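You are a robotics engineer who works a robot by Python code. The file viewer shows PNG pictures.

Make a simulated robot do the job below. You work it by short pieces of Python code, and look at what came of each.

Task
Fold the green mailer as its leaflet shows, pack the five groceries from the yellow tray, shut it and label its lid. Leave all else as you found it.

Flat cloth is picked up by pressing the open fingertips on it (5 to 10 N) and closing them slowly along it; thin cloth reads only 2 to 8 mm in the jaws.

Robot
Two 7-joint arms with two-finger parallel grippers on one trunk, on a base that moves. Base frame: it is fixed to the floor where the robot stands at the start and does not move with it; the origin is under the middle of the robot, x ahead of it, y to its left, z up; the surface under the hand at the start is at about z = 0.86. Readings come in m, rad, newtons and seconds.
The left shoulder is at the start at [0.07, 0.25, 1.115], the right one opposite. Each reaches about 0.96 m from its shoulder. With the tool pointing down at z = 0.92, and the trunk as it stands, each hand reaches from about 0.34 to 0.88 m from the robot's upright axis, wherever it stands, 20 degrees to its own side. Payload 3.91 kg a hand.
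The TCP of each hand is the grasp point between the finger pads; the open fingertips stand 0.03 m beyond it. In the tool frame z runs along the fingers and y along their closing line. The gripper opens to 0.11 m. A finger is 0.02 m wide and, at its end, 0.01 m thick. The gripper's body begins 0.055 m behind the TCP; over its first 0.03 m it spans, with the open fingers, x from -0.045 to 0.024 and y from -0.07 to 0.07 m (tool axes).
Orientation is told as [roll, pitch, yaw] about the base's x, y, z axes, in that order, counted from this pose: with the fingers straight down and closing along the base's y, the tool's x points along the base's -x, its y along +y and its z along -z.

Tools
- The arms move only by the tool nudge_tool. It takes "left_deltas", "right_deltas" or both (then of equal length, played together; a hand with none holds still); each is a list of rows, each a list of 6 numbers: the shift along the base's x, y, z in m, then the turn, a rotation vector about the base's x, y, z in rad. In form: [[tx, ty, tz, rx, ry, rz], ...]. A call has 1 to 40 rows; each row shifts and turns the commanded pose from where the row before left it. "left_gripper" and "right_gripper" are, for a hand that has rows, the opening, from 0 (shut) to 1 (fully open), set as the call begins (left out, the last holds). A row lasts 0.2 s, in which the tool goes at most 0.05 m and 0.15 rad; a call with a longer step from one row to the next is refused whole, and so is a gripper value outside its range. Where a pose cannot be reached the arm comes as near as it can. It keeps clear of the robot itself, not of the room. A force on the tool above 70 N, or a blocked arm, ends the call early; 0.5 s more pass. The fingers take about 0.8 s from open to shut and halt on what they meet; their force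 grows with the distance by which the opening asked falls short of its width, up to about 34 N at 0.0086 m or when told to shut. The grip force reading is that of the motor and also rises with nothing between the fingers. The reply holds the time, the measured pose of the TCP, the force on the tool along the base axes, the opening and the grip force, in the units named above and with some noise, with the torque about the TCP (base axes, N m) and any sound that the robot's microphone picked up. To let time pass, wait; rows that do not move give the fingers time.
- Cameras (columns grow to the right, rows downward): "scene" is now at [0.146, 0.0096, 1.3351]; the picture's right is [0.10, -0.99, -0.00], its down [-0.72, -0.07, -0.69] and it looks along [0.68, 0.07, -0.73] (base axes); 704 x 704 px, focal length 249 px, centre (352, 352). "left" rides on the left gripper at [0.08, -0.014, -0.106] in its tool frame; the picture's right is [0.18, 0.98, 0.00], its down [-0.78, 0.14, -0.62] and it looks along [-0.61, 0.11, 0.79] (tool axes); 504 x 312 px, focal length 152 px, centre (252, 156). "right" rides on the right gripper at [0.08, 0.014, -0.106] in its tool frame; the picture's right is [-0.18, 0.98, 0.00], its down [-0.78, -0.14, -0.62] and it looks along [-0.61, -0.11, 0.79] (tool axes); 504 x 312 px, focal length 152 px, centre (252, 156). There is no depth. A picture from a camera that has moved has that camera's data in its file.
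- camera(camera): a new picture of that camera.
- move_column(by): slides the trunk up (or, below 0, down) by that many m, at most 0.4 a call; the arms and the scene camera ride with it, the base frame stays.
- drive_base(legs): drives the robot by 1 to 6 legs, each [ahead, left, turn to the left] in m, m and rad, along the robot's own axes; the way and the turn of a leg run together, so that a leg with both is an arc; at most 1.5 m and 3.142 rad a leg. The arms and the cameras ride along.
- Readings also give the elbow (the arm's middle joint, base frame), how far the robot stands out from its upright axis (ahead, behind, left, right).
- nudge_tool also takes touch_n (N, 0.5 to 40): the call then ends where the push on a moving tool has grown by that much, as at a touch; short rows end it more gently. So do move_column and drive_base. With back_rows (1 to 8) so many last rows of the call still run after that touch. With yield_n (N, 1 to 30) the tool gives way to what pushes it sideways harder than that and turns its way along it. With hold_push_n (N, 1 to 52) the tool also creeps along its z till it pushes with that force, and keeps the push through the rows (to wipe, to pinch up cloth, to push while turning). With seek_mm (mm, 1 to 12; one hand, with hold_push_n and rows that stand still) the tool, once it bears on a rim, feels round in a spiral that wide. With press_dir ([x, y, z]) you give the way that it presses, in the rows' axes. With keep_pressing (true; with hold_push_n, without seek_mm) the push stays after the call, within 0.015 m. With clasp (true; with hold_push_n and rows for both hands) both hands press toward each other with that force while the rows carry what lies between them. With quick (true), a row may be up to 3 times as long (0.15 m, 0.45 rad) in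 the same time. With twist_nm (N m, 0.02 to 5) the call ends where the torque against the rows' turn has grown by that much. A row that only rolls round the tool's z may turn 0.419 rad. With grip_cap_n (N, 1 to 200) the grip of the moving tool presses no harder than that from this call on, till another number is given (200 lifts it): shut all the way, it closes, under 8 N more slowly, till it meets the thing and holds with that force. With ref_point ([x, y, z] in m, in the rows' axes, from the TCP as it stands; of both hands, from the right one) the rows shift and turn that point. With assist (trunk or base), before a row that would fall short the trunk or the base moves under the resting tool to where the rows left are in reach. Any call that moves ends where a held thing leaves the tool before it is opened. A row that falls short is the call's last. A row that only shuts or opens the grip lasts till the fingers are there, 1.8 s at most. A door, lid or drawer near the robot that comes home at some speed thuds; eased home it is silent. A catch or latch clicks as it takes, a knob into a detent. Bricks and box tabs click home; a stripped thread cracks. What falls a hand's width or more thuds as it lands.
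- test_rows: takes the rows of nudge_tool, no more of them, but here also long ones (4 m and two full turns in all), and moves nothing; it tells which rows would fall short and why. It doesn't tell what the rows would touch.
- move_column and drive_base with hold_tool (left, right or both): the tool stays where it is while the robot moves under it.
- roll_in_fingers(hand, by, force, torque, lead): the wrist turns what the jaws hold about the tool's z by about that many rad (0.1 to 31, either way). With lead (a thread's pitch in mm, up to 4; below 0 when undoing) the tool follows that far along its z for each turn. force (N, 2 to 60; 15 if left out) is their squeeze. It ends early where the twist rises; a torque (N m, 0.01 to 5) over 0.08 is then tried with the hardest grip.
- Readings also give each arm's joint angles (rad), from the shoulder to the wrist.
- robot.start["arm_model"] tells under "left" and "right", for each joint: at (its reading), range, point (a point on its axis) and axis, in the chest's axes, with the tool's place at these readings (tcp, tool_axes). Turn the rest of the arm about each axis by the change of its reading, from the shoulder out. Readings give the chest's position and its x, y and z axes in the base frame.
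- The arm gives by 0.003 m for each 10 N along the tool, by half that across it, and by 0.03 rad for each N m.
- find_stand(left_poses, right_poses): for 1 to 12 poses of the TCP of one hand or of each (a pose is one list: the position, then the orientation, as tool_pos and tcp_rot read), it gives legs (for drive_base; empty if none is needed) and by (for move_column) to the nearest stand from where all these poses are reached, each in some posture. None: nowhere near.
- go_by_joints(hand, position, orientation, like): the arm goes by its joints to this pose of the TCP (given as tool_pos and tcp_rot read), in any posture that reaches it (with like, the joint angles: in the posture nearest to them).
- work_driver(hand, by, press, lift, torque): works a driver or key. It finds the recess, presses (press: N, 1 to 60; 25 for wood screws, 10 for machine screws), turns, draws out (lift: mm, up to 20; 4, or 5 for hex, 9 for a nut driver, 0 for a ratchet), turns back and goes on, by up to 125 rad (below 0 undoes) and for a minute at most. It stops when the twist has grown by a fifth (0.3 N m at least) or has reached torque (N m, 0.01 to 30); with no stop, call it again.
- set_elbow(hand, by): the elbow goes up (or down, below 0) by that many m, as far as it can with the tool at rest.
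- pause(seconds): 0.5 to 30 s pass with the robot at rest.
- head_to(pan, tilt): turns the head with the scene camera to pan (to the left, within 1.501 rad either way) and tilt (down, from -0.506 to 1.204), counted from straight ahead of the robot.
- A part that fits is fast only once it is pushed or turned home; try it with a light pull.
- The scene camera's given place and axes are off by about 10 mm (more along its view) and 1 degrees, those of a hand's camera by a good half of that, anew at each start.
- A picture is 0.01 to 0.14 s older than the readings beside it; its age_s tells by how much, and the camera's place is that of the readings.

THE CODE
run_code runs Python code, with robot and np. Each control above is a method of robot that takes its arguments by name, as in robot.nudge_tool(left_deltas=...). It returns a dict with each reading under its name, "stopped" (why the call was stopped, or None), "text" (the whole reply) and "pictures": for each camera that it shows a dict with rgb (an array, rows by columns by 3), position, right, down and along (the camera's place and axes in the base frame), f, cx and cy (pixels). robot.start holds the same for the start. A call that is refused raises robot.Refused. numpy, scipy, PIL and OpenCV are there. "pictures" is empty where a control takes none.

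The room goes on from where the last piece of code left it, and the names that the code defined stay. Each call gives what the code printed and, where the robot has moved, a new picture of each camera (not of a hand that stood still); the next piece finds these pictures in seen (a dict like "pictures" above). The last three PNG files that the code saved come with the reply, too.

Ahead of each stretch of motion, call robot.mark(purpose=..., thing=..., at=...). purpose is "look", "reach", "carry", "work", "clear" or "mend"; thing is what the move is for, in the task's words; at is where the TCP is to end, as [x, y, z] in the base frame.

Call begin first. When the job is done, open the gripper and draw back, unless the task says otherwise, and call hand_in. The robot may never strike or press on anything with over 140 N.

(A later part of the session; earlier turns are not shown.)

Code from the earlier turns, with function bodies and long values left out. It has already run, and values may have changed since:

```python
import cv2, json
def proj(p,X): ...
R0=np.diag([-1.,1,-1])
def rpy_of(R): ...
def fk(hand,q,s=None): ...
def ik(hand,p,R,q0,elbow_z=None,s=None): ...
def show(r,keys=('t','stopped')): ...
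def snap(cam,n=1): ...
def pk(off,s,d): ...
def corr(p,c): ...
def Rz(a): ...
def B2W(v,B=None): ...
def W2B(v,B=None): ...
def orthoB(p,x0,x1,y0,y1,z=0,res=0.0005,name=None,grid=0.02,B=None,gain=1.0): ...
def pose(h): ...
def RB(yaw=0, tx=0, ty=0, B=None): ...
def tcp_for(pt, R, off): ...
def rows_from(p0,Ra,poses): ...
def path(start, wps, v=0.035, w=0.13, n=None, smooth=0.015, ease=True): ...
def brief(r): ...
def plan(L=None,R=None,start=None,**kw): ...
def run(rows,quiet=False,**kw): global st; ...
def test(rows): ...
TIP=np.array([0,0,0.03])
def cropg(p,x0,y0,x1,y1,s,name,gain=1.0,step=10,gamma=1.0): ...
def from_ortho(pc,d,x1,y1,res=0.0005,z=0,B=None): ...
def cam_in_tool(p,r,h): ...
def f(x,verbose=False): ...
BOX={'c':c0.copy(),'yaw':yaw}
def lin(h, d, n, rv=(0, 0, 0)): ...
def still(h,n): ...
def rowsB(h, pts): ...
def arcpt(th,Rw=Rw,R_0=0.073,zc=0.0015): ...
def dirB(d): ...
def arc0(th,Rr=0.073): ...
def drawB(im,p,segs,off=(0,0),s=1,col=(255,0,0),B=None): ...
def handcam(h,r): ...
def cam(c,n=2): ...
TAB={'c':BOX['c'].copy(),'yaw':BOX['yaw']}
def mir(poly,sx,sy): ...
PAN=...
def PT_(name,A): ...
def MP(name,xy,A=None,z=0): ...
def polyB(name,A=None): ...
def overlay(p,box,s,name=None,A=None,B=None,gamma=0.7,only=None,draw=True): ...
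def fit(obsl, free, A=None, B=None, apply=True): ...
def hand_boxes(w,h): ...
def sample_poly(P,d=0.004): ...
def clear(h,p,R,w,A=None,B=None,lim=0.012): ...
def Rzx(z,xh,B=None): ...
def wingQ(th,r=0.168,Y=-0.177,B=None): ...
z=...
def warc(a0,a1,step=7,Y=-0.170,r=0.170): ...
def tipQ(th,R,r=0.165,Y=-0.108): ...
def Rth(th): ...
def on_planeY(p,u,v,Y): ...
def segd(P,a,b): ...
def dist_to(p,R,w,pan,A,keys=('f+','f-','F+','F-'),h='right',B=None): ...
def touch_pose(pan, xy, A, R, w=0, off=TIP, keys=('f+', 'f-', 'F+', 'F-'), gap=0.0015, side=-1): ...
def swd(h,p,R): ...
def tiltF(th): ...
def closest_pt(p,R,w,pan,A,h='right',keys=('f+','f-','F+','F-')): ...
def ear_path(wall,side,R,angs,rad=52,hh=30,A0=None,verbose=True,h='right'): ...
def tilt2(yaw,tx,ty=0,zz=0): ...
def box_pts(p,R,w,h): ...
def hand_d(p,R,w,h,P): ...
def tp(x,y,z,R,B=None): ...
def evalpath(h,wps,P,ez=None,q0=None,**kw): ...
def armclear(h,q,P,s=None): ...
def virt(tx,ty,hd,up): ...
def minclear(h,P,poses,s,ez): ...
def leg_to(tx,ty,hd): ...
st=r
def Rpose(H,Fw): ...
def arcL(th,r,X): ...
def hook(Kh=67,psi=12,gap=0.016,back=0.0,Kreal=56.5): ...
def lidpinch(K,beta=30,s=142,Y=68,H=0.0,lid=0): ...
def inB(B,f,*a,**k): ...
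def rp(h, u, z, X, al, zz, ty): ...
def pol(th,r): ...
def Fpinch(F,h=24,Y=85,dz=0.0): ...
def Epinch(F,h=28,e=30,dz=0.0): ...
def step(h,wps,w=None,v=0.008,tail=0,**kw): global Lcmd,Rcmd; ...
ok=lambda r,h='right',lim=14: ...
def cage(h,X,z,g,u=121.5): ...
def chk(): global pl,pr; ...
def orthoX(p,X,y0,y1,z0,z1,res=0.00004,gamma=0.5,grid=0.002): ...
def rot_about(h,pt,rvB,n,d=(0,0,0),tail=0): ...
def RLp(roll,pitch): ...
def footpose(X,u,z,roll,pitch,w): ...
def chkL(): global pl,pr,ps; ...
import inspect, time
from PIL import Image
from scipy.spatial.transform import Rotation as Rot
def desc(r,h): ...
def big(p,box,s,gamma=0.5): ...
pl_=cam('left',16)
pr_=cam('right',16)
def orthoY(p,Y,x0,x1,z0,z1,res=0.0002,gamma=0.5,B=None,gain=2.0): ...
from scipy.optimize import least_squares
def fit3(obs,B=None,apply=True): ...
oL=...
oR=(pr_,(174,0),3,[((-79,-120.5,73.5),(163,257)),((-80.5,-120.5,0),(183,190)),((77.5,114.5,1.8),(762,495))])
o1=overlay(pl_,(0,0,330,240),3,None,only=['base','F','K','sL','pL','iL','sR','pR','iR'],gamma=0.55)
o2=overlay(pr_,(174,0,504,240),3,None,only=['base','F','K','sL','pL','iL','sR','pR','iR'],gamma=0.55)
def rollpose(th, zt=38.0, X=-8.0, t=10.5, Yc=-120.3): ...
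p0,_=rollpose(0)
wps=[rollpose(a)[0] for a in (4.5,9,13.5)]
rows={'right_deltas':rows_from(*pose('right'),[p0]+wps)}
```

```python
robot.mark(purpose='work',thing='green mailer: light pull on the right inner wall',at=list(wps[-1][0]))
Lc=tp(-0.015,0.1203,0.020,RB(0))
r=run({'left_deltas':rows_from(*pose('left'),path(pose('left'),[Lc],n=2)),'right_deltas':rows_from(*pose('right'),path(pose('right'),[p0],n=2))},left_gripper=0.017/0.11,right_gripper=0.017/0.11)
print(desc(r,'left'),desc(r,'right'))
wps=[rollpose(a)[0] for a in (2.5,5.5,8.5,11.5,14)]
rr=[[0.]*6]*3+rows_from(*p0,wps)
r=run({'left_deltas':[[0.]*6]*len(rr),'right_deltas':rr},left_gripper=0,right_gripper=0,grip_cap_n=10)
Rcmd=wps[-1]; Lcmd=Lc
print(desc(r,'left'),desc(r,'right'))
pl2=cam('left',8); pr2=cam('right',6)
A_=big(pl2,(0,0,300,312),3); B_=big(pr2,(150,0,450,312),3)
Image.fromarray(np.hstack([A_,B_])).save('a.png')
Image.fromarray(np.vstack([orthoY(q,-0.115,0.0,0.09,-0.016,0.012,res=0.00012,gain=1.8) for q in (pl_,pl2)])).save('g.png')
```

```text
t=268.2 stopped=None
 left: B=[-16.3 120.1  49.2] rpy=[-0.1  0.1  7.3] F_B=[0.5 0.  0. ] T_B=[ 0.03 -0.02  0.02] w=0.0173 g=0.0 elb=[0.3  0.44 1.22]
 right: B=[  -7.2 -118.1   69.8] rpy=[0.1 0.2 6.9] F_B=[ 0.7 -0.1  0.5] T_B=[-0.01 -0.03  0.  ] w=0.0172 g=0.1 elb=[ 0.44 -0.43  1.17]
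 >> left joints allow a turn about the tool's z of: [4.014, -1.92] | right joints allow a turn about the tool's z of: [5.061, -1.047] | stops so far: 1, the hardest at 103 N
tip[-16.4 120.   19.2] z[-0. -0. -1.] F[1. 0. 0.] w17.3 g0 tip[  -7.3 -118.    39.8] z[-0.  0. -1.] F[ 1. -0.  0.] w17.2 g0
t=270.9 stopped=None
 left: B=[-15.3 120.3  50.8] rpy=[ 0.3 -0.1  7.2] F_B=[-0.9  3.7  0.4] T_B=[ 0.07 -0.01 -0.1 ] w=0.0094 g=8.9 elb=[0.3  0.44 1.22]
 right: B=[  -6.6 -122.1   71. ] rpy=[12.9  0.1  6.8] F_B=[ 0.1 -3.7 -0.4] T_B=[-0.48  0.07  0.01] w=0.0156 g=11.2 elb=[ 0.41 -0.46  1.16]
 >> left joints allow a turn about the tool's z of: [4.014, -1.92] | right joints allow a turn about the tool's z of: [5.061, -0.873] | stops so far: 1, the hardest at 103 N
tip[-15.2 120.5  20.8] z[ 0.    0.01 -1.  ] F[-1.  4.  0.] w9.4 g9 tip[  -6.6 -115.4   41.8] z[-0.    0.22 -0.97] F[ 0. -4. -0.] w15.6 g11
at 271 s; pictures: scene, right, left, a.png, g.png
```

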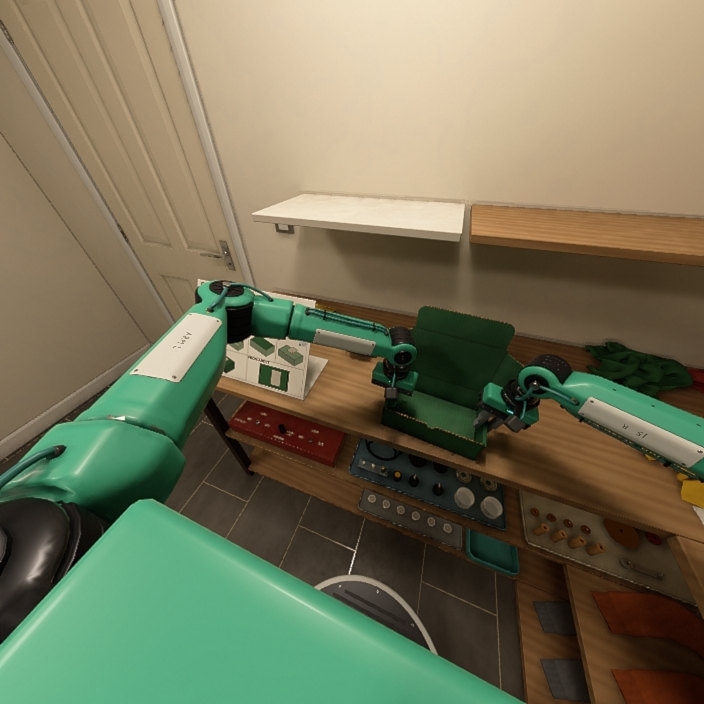

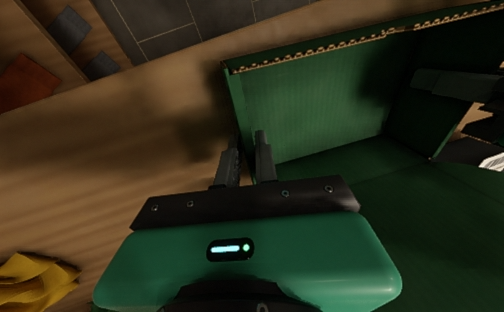

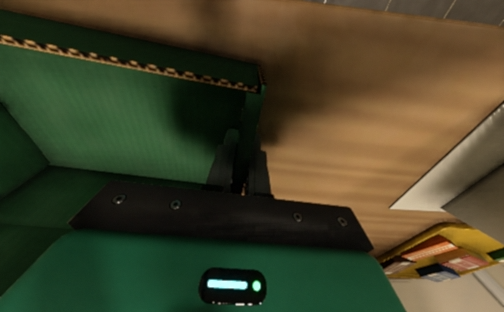

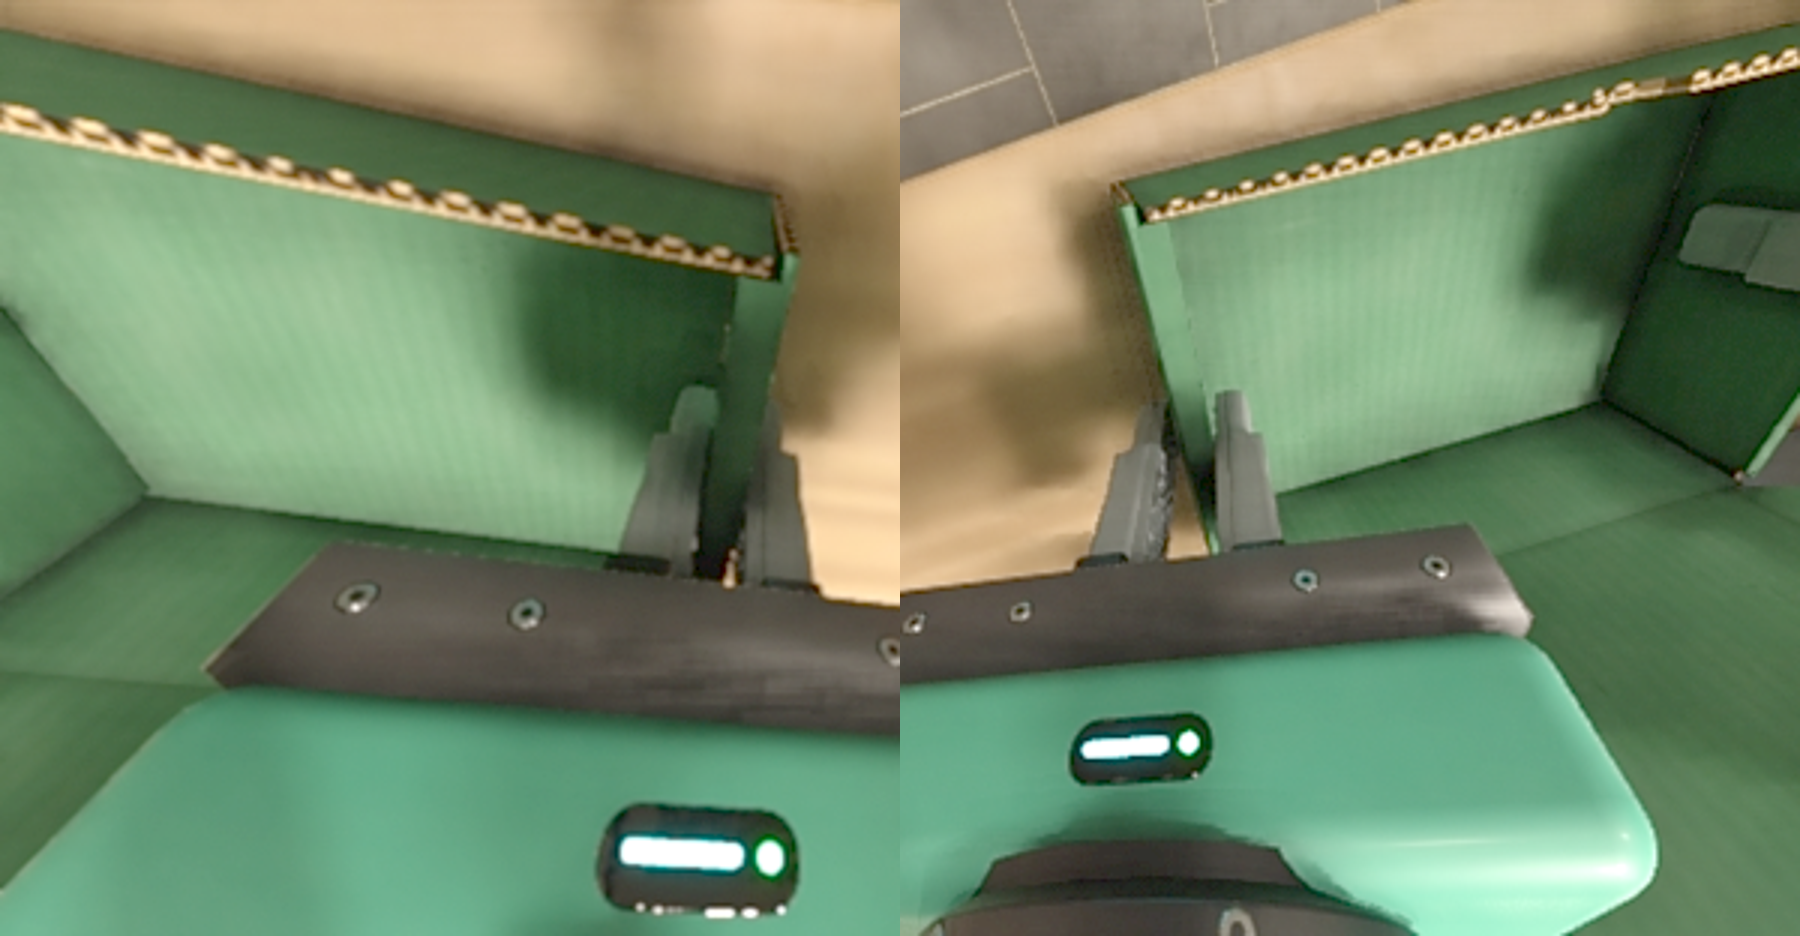

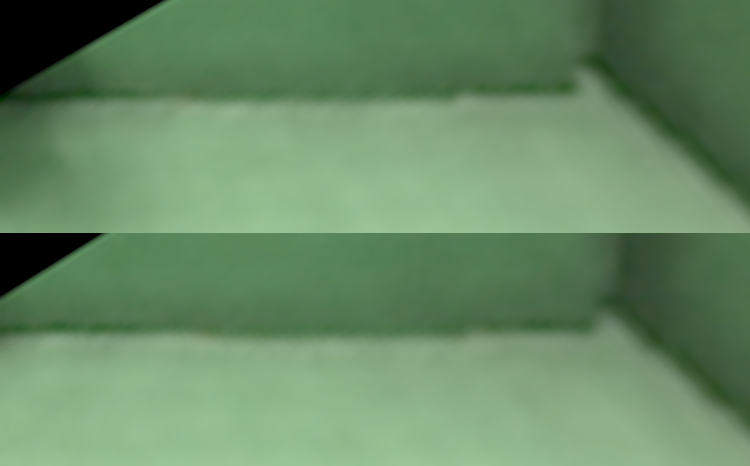

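```python
end=tp(-0.008,-0.1225,0.009,RB(0,-4,0))
robot.mark(purpose='work',thing='green mailer: press the right inner wall home',at=list(end[0]))
wps=[rollpose(8)[0],rollpose(2,zt=35)[0],tp(-0.008,-0.1212,0.027,RB(0,-2,0)),tp(-0.008,-0.122,0.018,RB(0,-4,0)),tp(-0.008,-0.1225,0.012,RB(0,-4,0)),end]
r=run({'right_deltas':rows_from(*Rcmd,wps)},right_gripper=0,grip_cap_n=14); Rcmd=end
print(desc(r,'left'),desc(r,'right'))
pl3=cam('left',8); pr3=cam('right',6)
A_=big(pl3,(0,0,300,312),3); B_=big(pr3,(150,0,450,312),3)
Image.fromarray(np.hstack([A_,B_])).save('a.png')
Image.fromarray(np.vstack([orthoY(q,-0.115,0.0,0.09,-0.016,0.012,res=0.00012,gain=1.8) for q in (pl_,pl2,pl3)]+[orthoY(q,0.115,x,x+0.09,-0.016,0.012,res=0.00012,gain=4) for q in (pr2,pr3) for x in (-0.07,0.0)])).save('g.png')
```

```text
t=272.4 stopped=None
 left: B=[-16.6 120.   49.6] rpy=[ 0.2 -0.2  7.2] F_B=[0.2 4.2 0.1] T_B=[ 0.12  0.05 -0.05] w=0.0094 g=9.4 elb=[0.29 0.44 1.22]
 right: B=[  -7.6 -118.1   53.9] rpy=[-2.8 -0.3  7. ] F_B=[ 0.5 -7.1 27.6] T_B=[ 0.54 -0.09  0.04] w=0.0109 g=14.5 elb=[ 0.44 -0.41  1.17]
 >> right joints allow a turn about the tool's z of: [5.236, -1.047] | stops so far: 1, the hardest at 103 N
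tip[-16.5 120.1  19.6] z[ 0.  0. -1.] F[0. 4. 0.] w9.4 g9 tip[  -7.4 -119.6   24. ] z[ 0.01 -0.05 -1.  ] F[ 1. -7. 28.] w10.9 g14
at 272 s; pictures: scene, right, a.png, g.png
```

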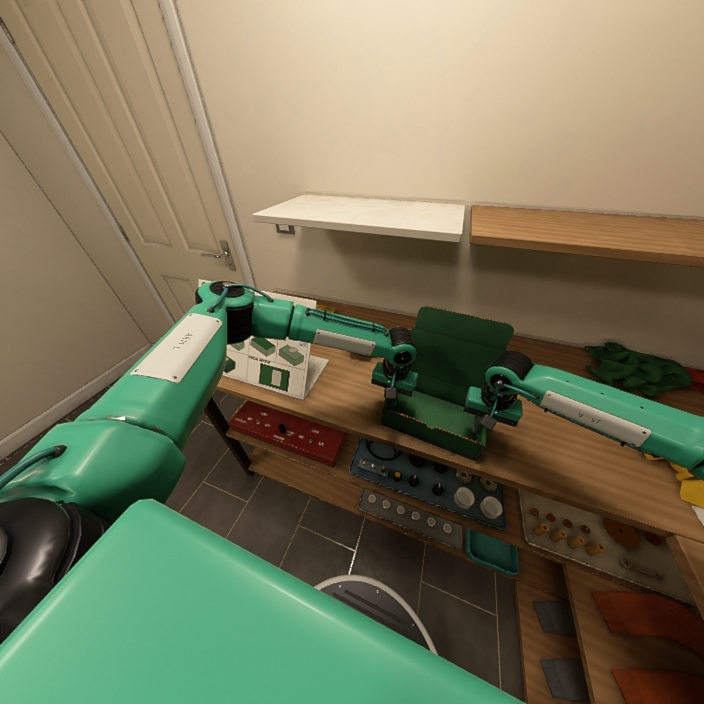

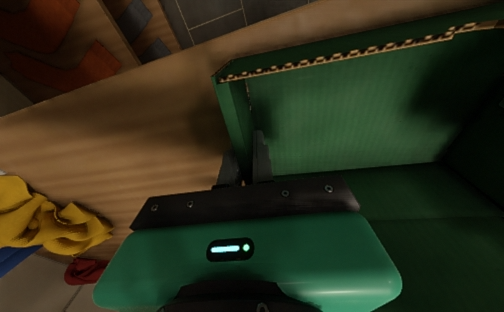

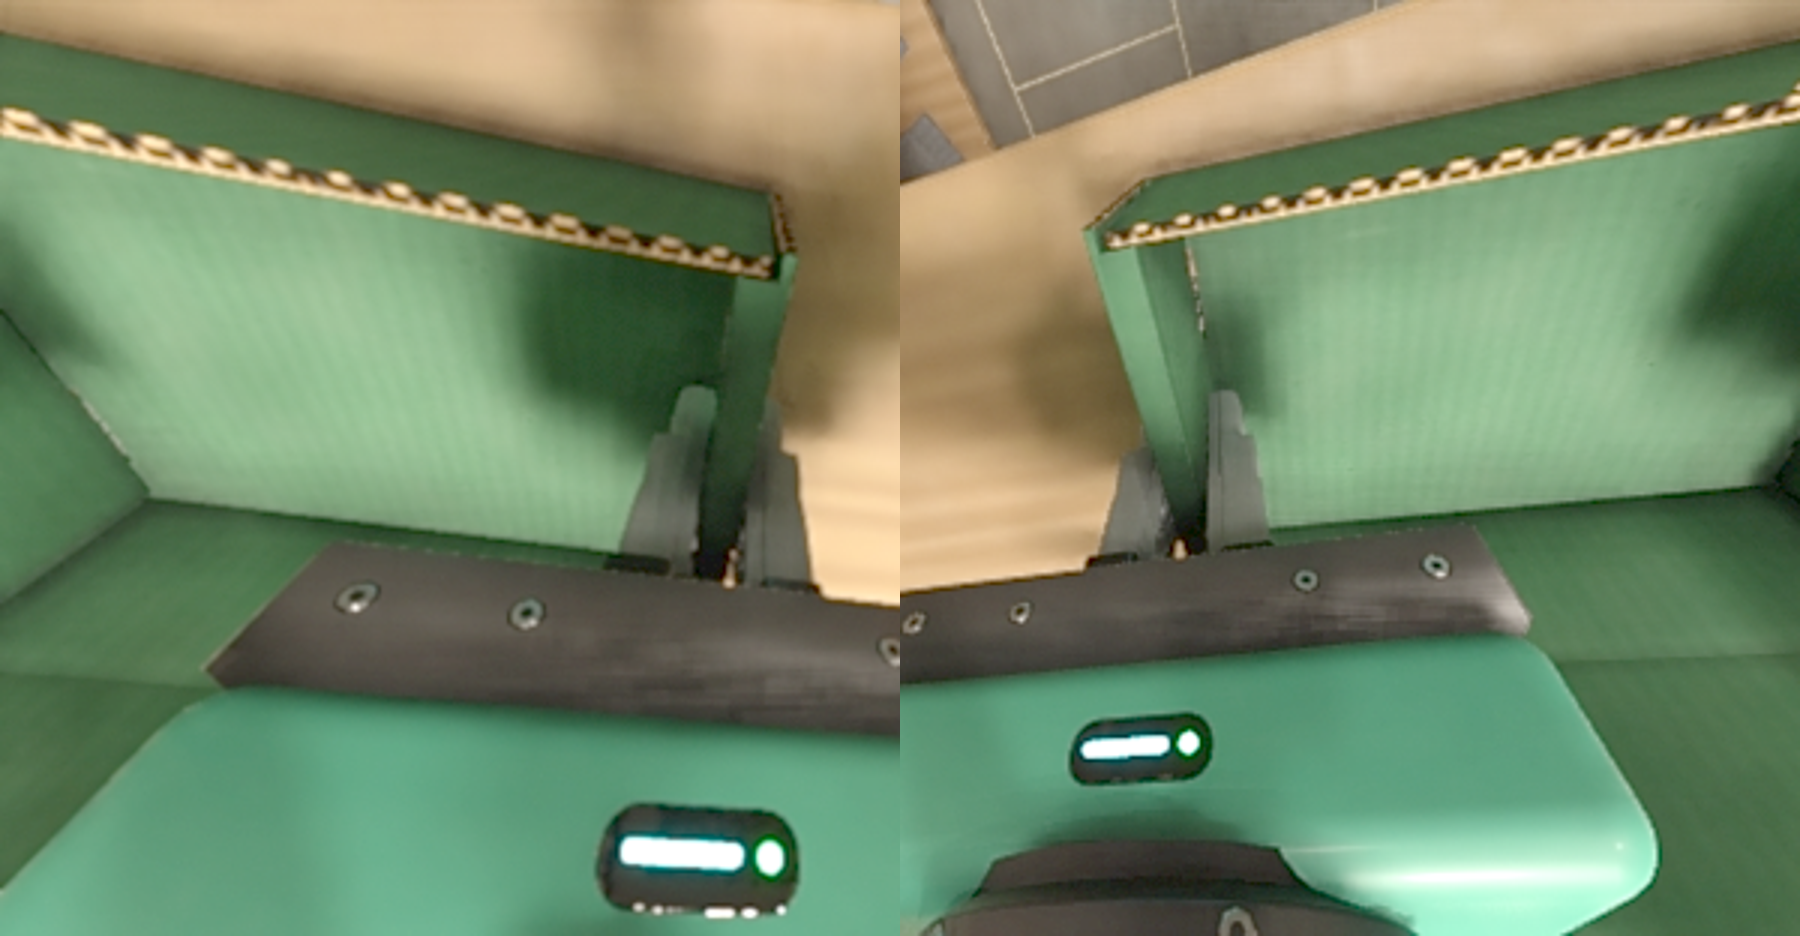

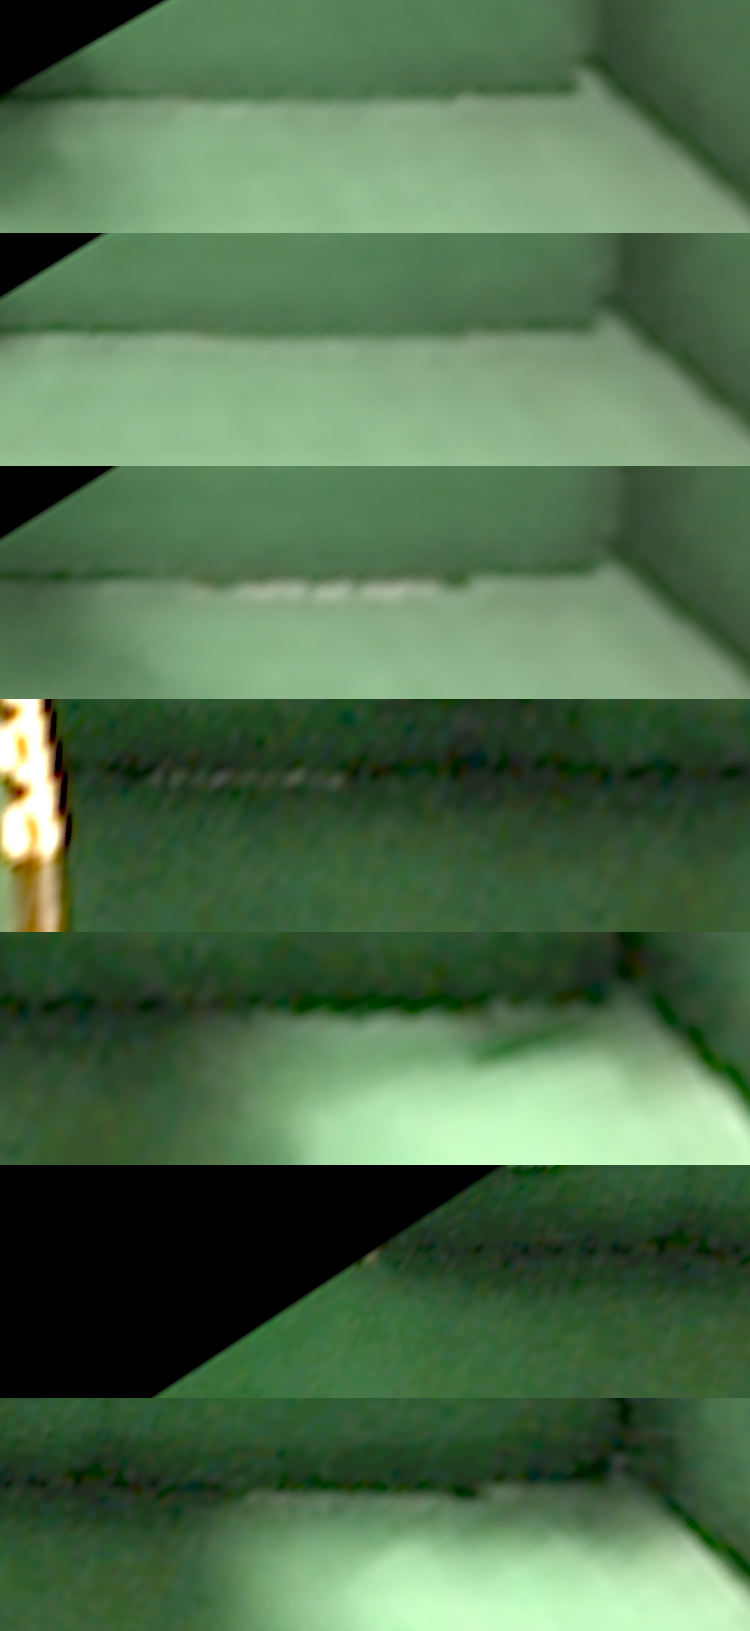

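```python
wps=[rollpose(a,zt=z,t=9.5,Yc=-119.8)[0] for a,z in ((-2,15),(1,20.5),(6,21.5),(11,21.5),(16,21.5),(20,21.5),(22,21.5))]
rows={'right_deltas':rows_from(*Rcmd,wps)}
test(rows); print({k:v for k,v in clear('right',*wps[-1],0.03).items() if k[0] not in 'fF'})
robot.mark(purpose='work',thing='green mailer: light pull on the right inner wall',at=list(wps[-1][0]))
r=run(rows); Rcmd=wps[-1]
print(desc(r,'left'),desc(r,'right'))
pl4=cam('left',8); pr4=cam('right',6)
A_=big(pl4,(0,0,300,312),3); B_=big(pr4,(150,0,450,312),3)
Image.fromarray(np.hstack([A_,B_])).save('a.png')
Image.fromarray(np.vstack([orthoY(q,-0.115,0.0,0.09,-0.016,0.012,res=0.00012,gain=1.8) for q in (pl_,pl2,pl3,pl4)])).save('g.png')
```

```text
{'right_deltas': 7} every row is in reach
{'house:wR': 10}
t=274.3 stopped=None
 left: B=[-15.7 121.7  50.1] rpy=[ 0.3 -0.1  7.1] F_B=[-1.4  6.1  1.4] T_B=[ 0.15 -0.12 -0.11] w=0.0095 g=8.8 elb=[0.3  0.44 1.22]
 right: B=[  -6.7 -121.2   55.4] rpy=[19.9  0.3  6.7] F_B=[ 1.7 -6.1 -3.1] T_B=[-0.99 -0.08 -0.04] w=0.0255 g=16.4 elb=[ 0.4  -0.48  1.14]
 >> right joints allow a turn about the tool's z of: [5.061, -0.873] | stops so far: 1, the hardest at 103 N
tip[-15.6 121.9  20.1] z[ 0.    0.01 -1.  ] F[-1.  6.  1.] w9.5 g9 tip[  -6.8 -110.9   27.2] z[-0.    0.34 -0.94] F[ 2. -6. -3.] w25.5 g16
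at 274 s; pictures: scene, right, a.png, g.png
```

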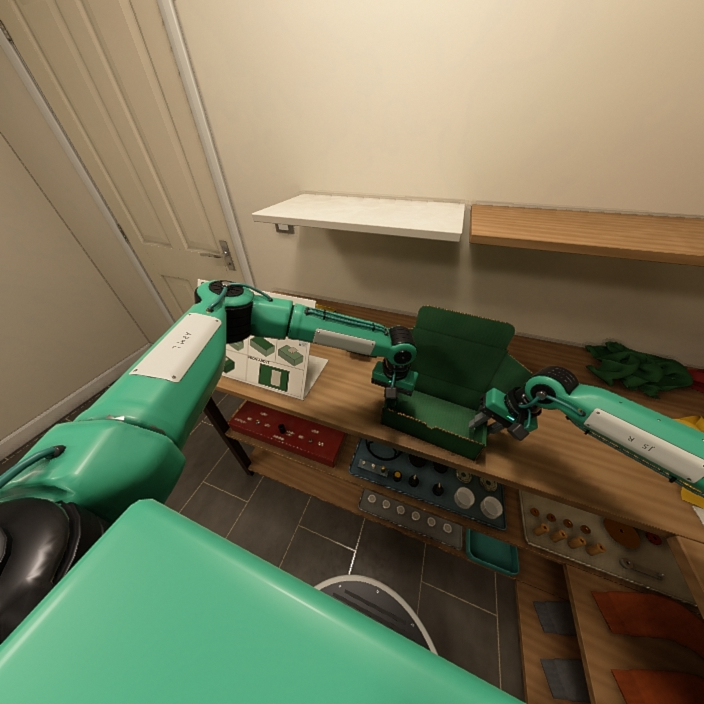

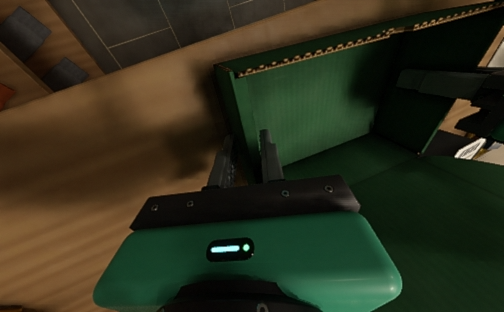

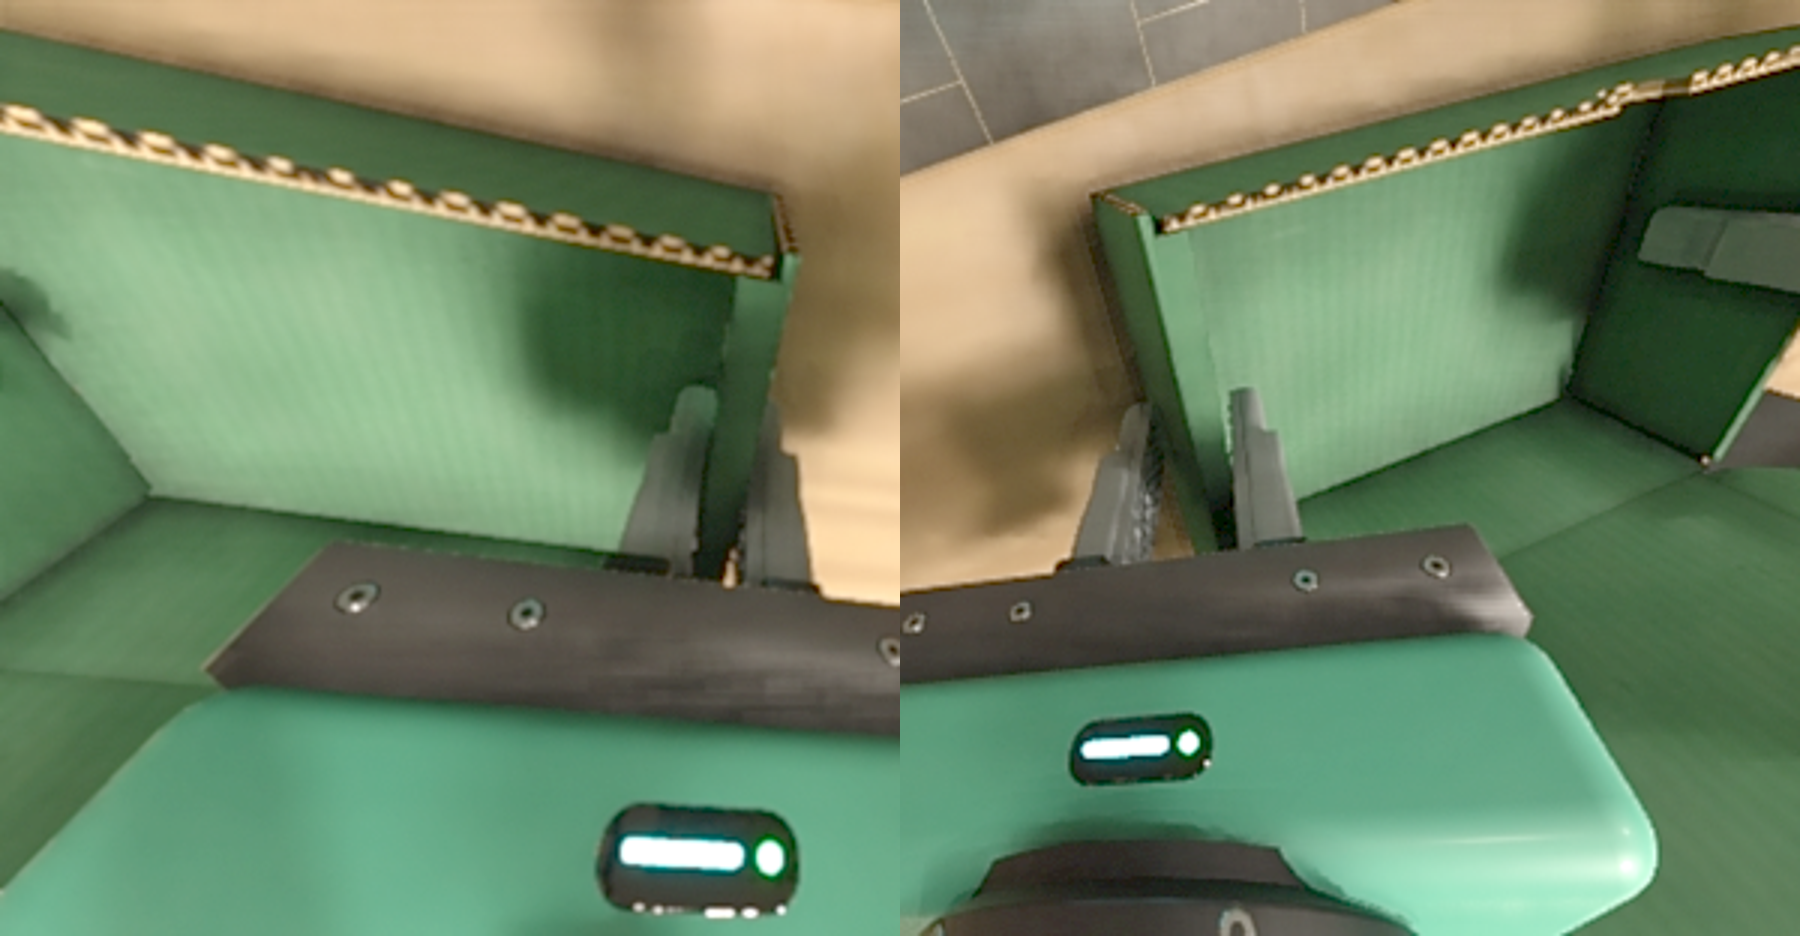

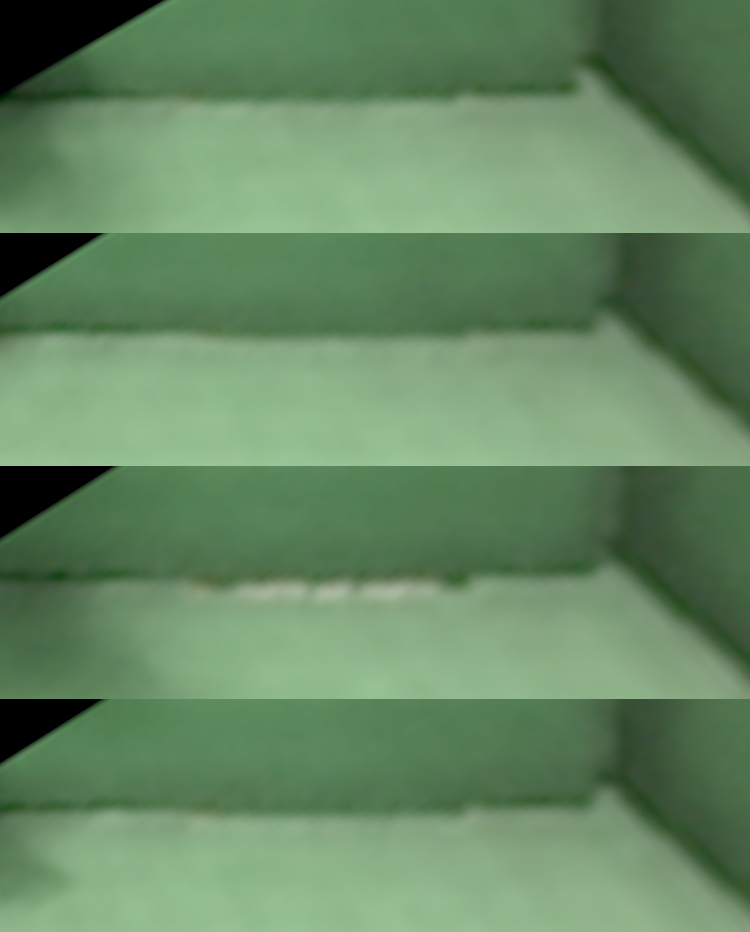

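```python
Rp=RB(0,-7.5,-31)
print(Rz(-BOX['yaw'])@Rp[:,2])
a0=tp(0.030,-0.1250,0.026,Rp); a1=tp(0.030,-0.1250,0.003,Rp)
mid=tp(0.008,-0.1185,0.026,RB(0,6,-14))
print({k:v for k,v in clear('right',*tp(0.030,-0.125,0.012,Rp),0.017).items() if k[0] not in 'fF'})
ps0=path(Rcmd,[mid,a0],w=0.14,smooth=0.003)
rows={'right_deltas':rows_from(*Rcmd,ps0)}; test(rows)
for q in ps0: print((W2B(q[0])*1000).round(1),{k:v for k,v in clear('right',*q,0.034,lim=0.006).items()})
```

```text
[ 0.5135 -0.1242 -0.849 ]
{'cam:F': 12, 'body:eFR': 4, 'body:sR': 0, 'body:pR': -1, 'body:iR': -1}
{'right_deltas': 7} every row is in reach
[  -6.5 -121.    55.3] {'f-:sR': 4, 'F+:pR': 6, 'F+:iR': 6}
[  -3.6 -121.2   55.2] {}
[  -0.6 -121.5   55. ] {}
[   3.2 -121.5   54.3] {}
[   7.7 -121.4   53.2] {}
[  12.3 -121.3   52. ] {}
[  14.6 -121.3   51.5] {}
at 274 s; pictures: scene
```

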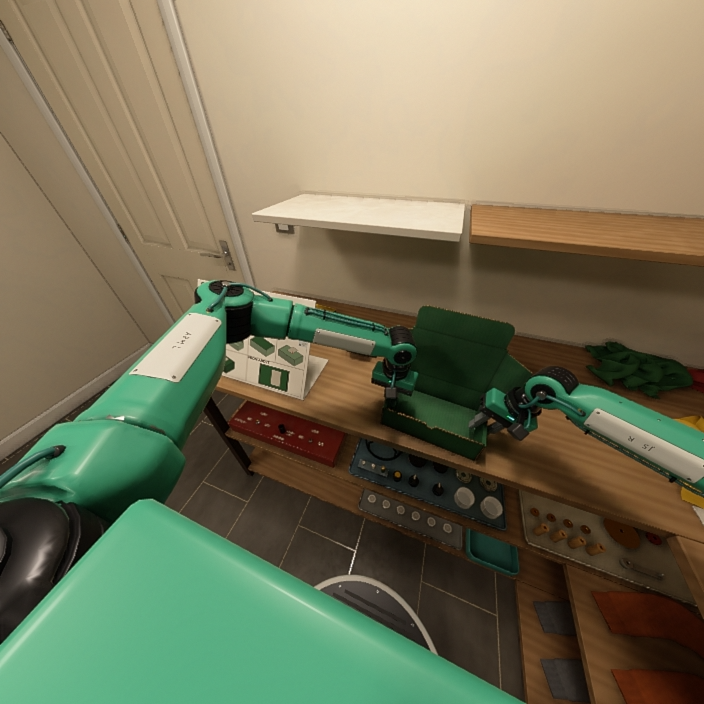

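```python
def RXY(tx,ty,yaw=0,B=None):
    B=B or BOX
    return Rz(B['yaw'])@Rot.from_euler('x',tx,degrees=True).as_matrix()@Rot.from_euler('y',ty,degrees=True).as_matrix()@Rz(np.radians(yaw))@R0
Rp=RXY(-7.5,-31)
a0=tp(0.030,-0.1245,0.026,Rp); a1=tp(0.030,-0.1255,0.002,Rp)
mid=tp(0.008,-0.1180,0.026,RXY(6,-14))
robot.mark(purpose='work',thing='green mailer: press the right inner wall home',at=list(a1[0]))
ps0=path(Rcmd,[mid,a0],w=0.14,smooth=0.003)
r=run({'right_deltas':rows_from(*Rcmd,ps0)},right_gripper=0.033/0.11); Rcmd=a0
print(desc(r,'left'),desc(r,'right'))
if r['stopped'] is None and np.linalg.norm(r['right_ft_force'])<6:
    rr=[[0.]*6]+rows_from(*a0,path(a0,[a1],n=6,ease=False))
    r=run({'right_deltas':rr},right_gripper=0.0135/0.11,grip_cap_n=200); Rcmd=a1
    print(desc(r,'left'),desc(r,'right'))
pl5=cam('left',8)
A_=big(pl5,(0,0,300,312),3)
Image.fromarray(A_).save('a.png')
Image.fromarray(np.vstack([orthoY(q,-0.115,0.0,0.09,-0.016,0.012,res=0.00012,gain=1.8) for q in (pl_,pl3,pl4,pl5)])).save('g.png')
```

```text
t=276.0 stopped=None
 left: B=[-15.4 120.1  49.8] rpy=[-0.1 -0.2  7.3] F_B=[ 0.4  0.6 -1.5] T_B=[0.09 0.02 0.04] w=0.0093 g=8.8 elb=[0.3  0.44 1.22]
 right: B=[  14.8 -119.4   54.1] rpy=[ -8.8 -30.7  11.3] F_B=[ 0.1 -0.2  0.5] T_B=[ 0.01 -0.06 -0.01] w=0.033 g=0.1 elb=[ 0.43 -0.42  1.16]
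 >> right joints allow a turn about the tool's z of: [5.236, -1.745] | stops so far: 1, the hardest at 103 N
tip[-15.3 120.   19.8] z[ 0. -0. -1.] F[ 0.  1. -2.] w9.3 g9 tip[  30.2 -122.9   28.7] z[ 0.51 -0.12 -0.85] F[ 0. -0.  0.] w33.0 g0
t=277.9 stopped=None
 left: B=[-15.8 120.4  49.8] rpy=[ 0.  -0.2  7.3] F_B=[ 1.   1.9 -1.6] T_B=[ 0.03  0.1  -0.06] w=0.0093 g=8.6 elb=[0.3  0.44 1.22]
 right: B=[  14.6 -120.4   39.9] rpy=[ -7.4 -30.2  10.8] F_B=[-1.5 -5.7 23.1] T_B=[0.6  0.55 0.28] w=0.0159 g=8.2 elb=[ 0.43 -0.43  1.15]
 >> right joints allow a turn about the tool's z of: [5.236, -1.745] | stops so far: 1, the hardest at 103 N
tip[-15.7 120.4  19.8] z[ 0.  0. -1.] F[ 1.  2. -2.] w9.3 g9 tip[  29.7 -123.3   14.2] z[ 0.51 -0.1  -0.86] F[-2. -6. 23.] w15.9 g8
at 278 s; pictures: scene, right, a.png, g.png
```

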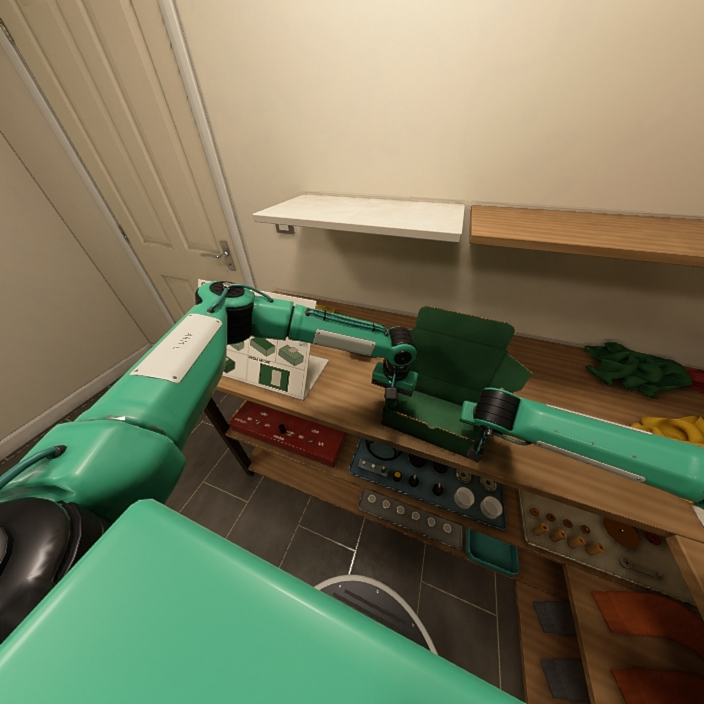

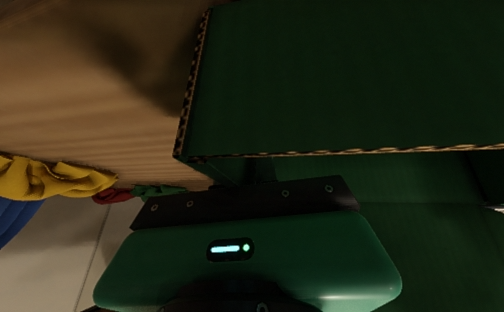

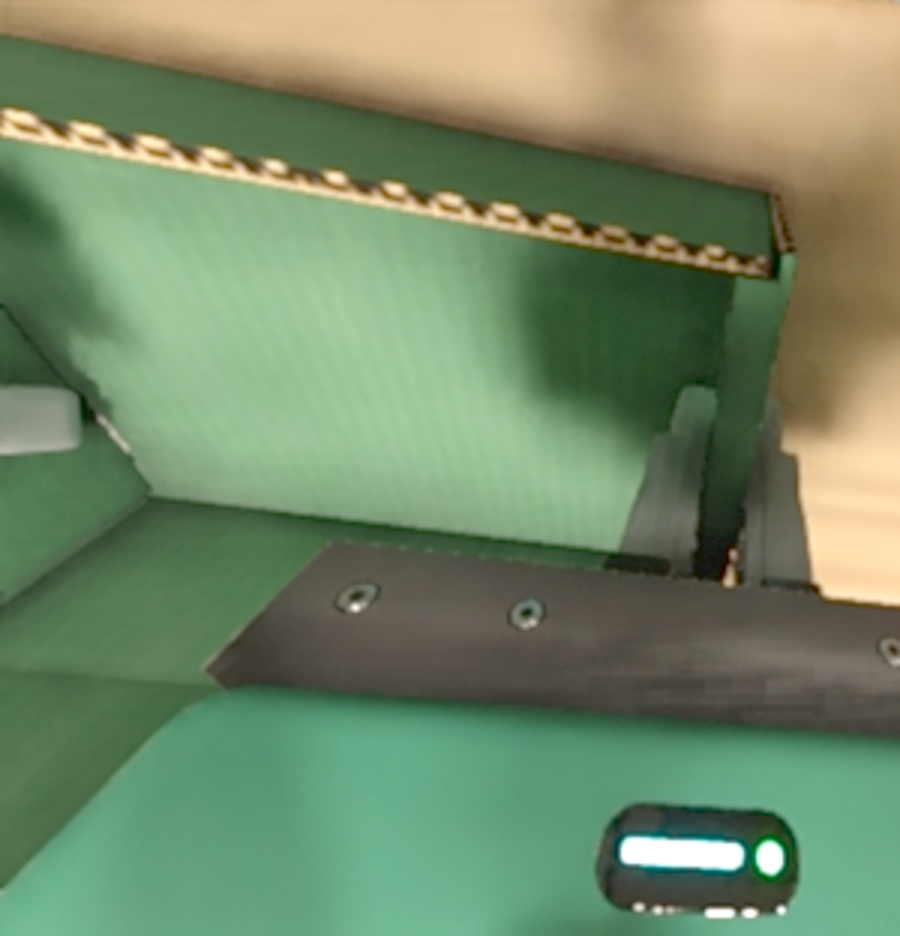

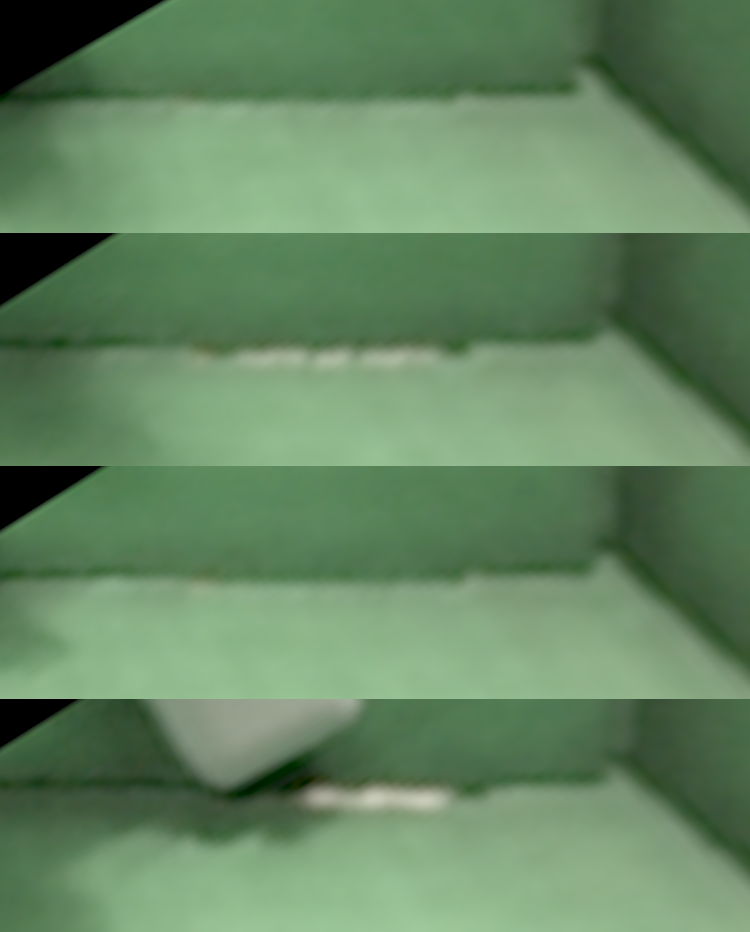

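```python
a2=tp(0.030,-0.1262,-0.007,Rp)
r=run({'right_deltas':rows_from(*a1,path(a1,[a2],n=3,ease=False))+[[0.]*6]}); Rcmd=a2
print(desc(r,'left'),desc(r,'right'))
pl6=cam('left',8)
Image.fromarray(np.vstack([orthoY(q,-0.115,0.0,0.09,-0.016,0.012,res=0.00012,gain=1.8) for q in (pl_,pl3,pl5,pl6)])).save('g.png')
```

```text
t=278.8 stopped=None
 left: B=[-15.8 120.2  49. ] rpy=[ 0.  -0.2  7.3] F_B=[ 2.8  1.8 -1.7] T_B=[ 0.03  0.19 -0.02] w=0.0094 g=8.6 elb=[0.3  0.44 1.22]
 right: B=[  13.3 -119.7   38.1] rpy=[ -7.1 -29.3  10.7] F_B=[-1.  -6.4 38.3] T_B=[0.6  1.35 0.21] w=0.0158 g=7.8 elb=[ 0.43 -0.43  1.15]
 >> right joints allow a turn about the tool's z of: [5.061, -1.745] | stops so far: 1, the hardest at 103 N
tip[-15.7 120.2  19. ] z[ 0.  0. -1.] F[ 3.  2. -2.] w9.4 g9 tip[  28.1 -122.5   12.2] z[ 0.49 -0.09 -0.87] F[-1. -6. 38.] w15.8 g8
at 279 s; pictures: scene, g.png
```

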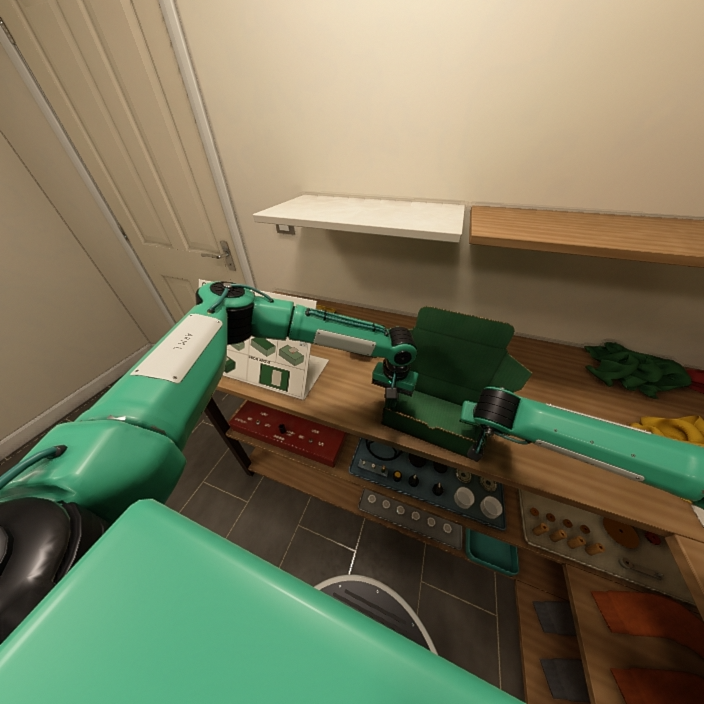

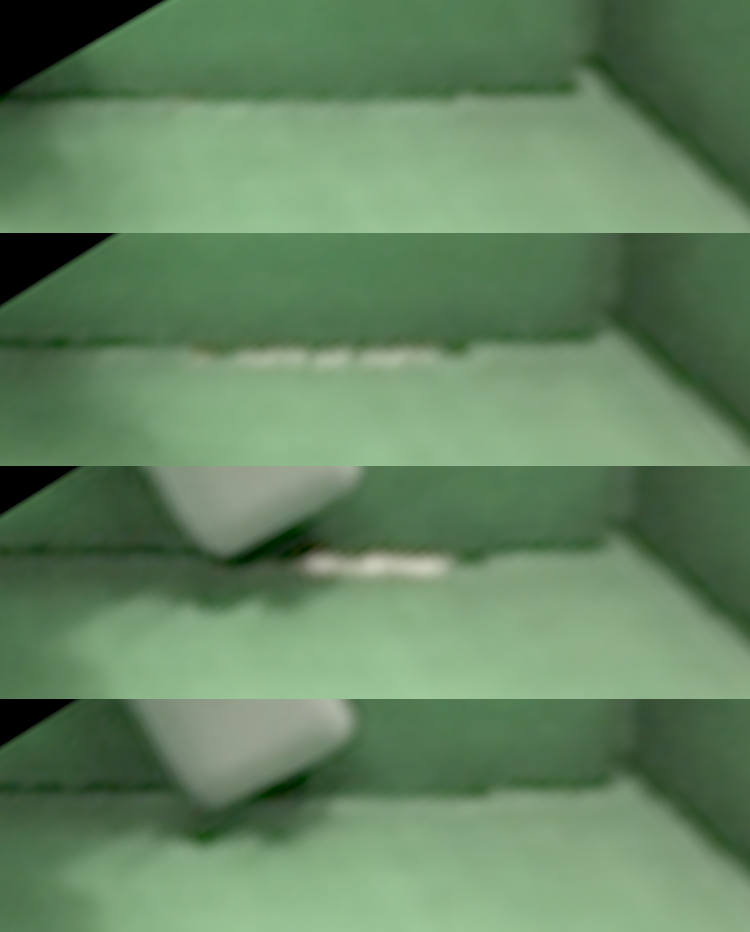

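```python
pl6=cam('left',24)
seq=[('rest',pl_),('pull1',pl2),('drag',pl3),('pull2',pl4),('23N',pl5),('38N',pl6)]
res=0.0001
ims=[orthoY(q,-0.115,-0.005,0.11,-0.03,0.03,res=res,gain=1.5,gamma=1).astype(np.float32) for _,q in seq]
def hp(a): 
    g=np.log(a[...,1]+3); return cv2.GaussianBlur(g,(0,0),6)-cv2.GaussianBlur(g,(0,0),30)
ref=hp(ims[0]); out=[]
m=np.zeros(ref.shape,np.uint8); m[60:560,830:1120]=1
for (n,q),im in zip(seq,ims):
    Wm=np.eye(2,3,dtype=np.float32)
    T=ref[60:540,800:1100]; sc=cv2.matchTemplate(hp(im)[20:580,750:1150],T,cv2.TM_CCOEFF_NORMED); y,x=np.unravel_index(sc.argmax(),sc.shape)
    dx,dy=x-50,y-40; print(n,dx,dy,sc.max().round(3))
    out.append(np.roll(im,(-dy,-dx),(0,1)))
tiles=[]
for (n,q),im in zip(seq,out):
    t=np.ascontiguousarray((255*(np.clip(im[180:380],0,255)/255)**0.5).astype(np.uint8)); cv2.putText(t,n,(5,20),cv2.FONT_HERSHEY_SIMPLEX,0.6,(255,255,0),1)
    for yy in range(0,200,10): t[yy,560:570]=(255,255,0); t[yy,700:710]=(255,255,0)
    tiles.append(t)
Image.fromarray(np.vstack(tiles)).save('g.png')
import matplotlib; matplotlib.use('Agg'); import matplotlib.pyplot as plt
fig,ax=plt.subplots(2,2,figsize=(14,9))
z=30-(np.arange(600)+.5)*0.1
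for (n,q),im in zip(seq,out):
    for k,(a,b) in enumerate([(450,560),(660,740)]):
        for c in (0,1): ax[k,c].plot(z[200:380],im[200:380,a:b,c].mean(1)/im[370:400,a:b,1].mean(),label=n)
for a in ax.ravel(): a.legend(); a.grid()
plt.tight_layout(); plt.savefig('prof.png',dpi=90)
```

```text
rest 0 0 1.0
pull1 26 9 0.979
drag 30 26 0.974
pull2 28 24 0.979
23N 41 -5 0.973
38N 42 -4 0.971
Traceback (most recent call last):
  File "code160", line 20, in <module>
    import matplotlib; matplotlib.use('Agg'); import matplotlib.pyplot as plt
    ^^^^^^^^^^^^^^^^^
ModuleNotFoundError: No module named 'matplotlib'
at 279 s; pictures: g.png
```

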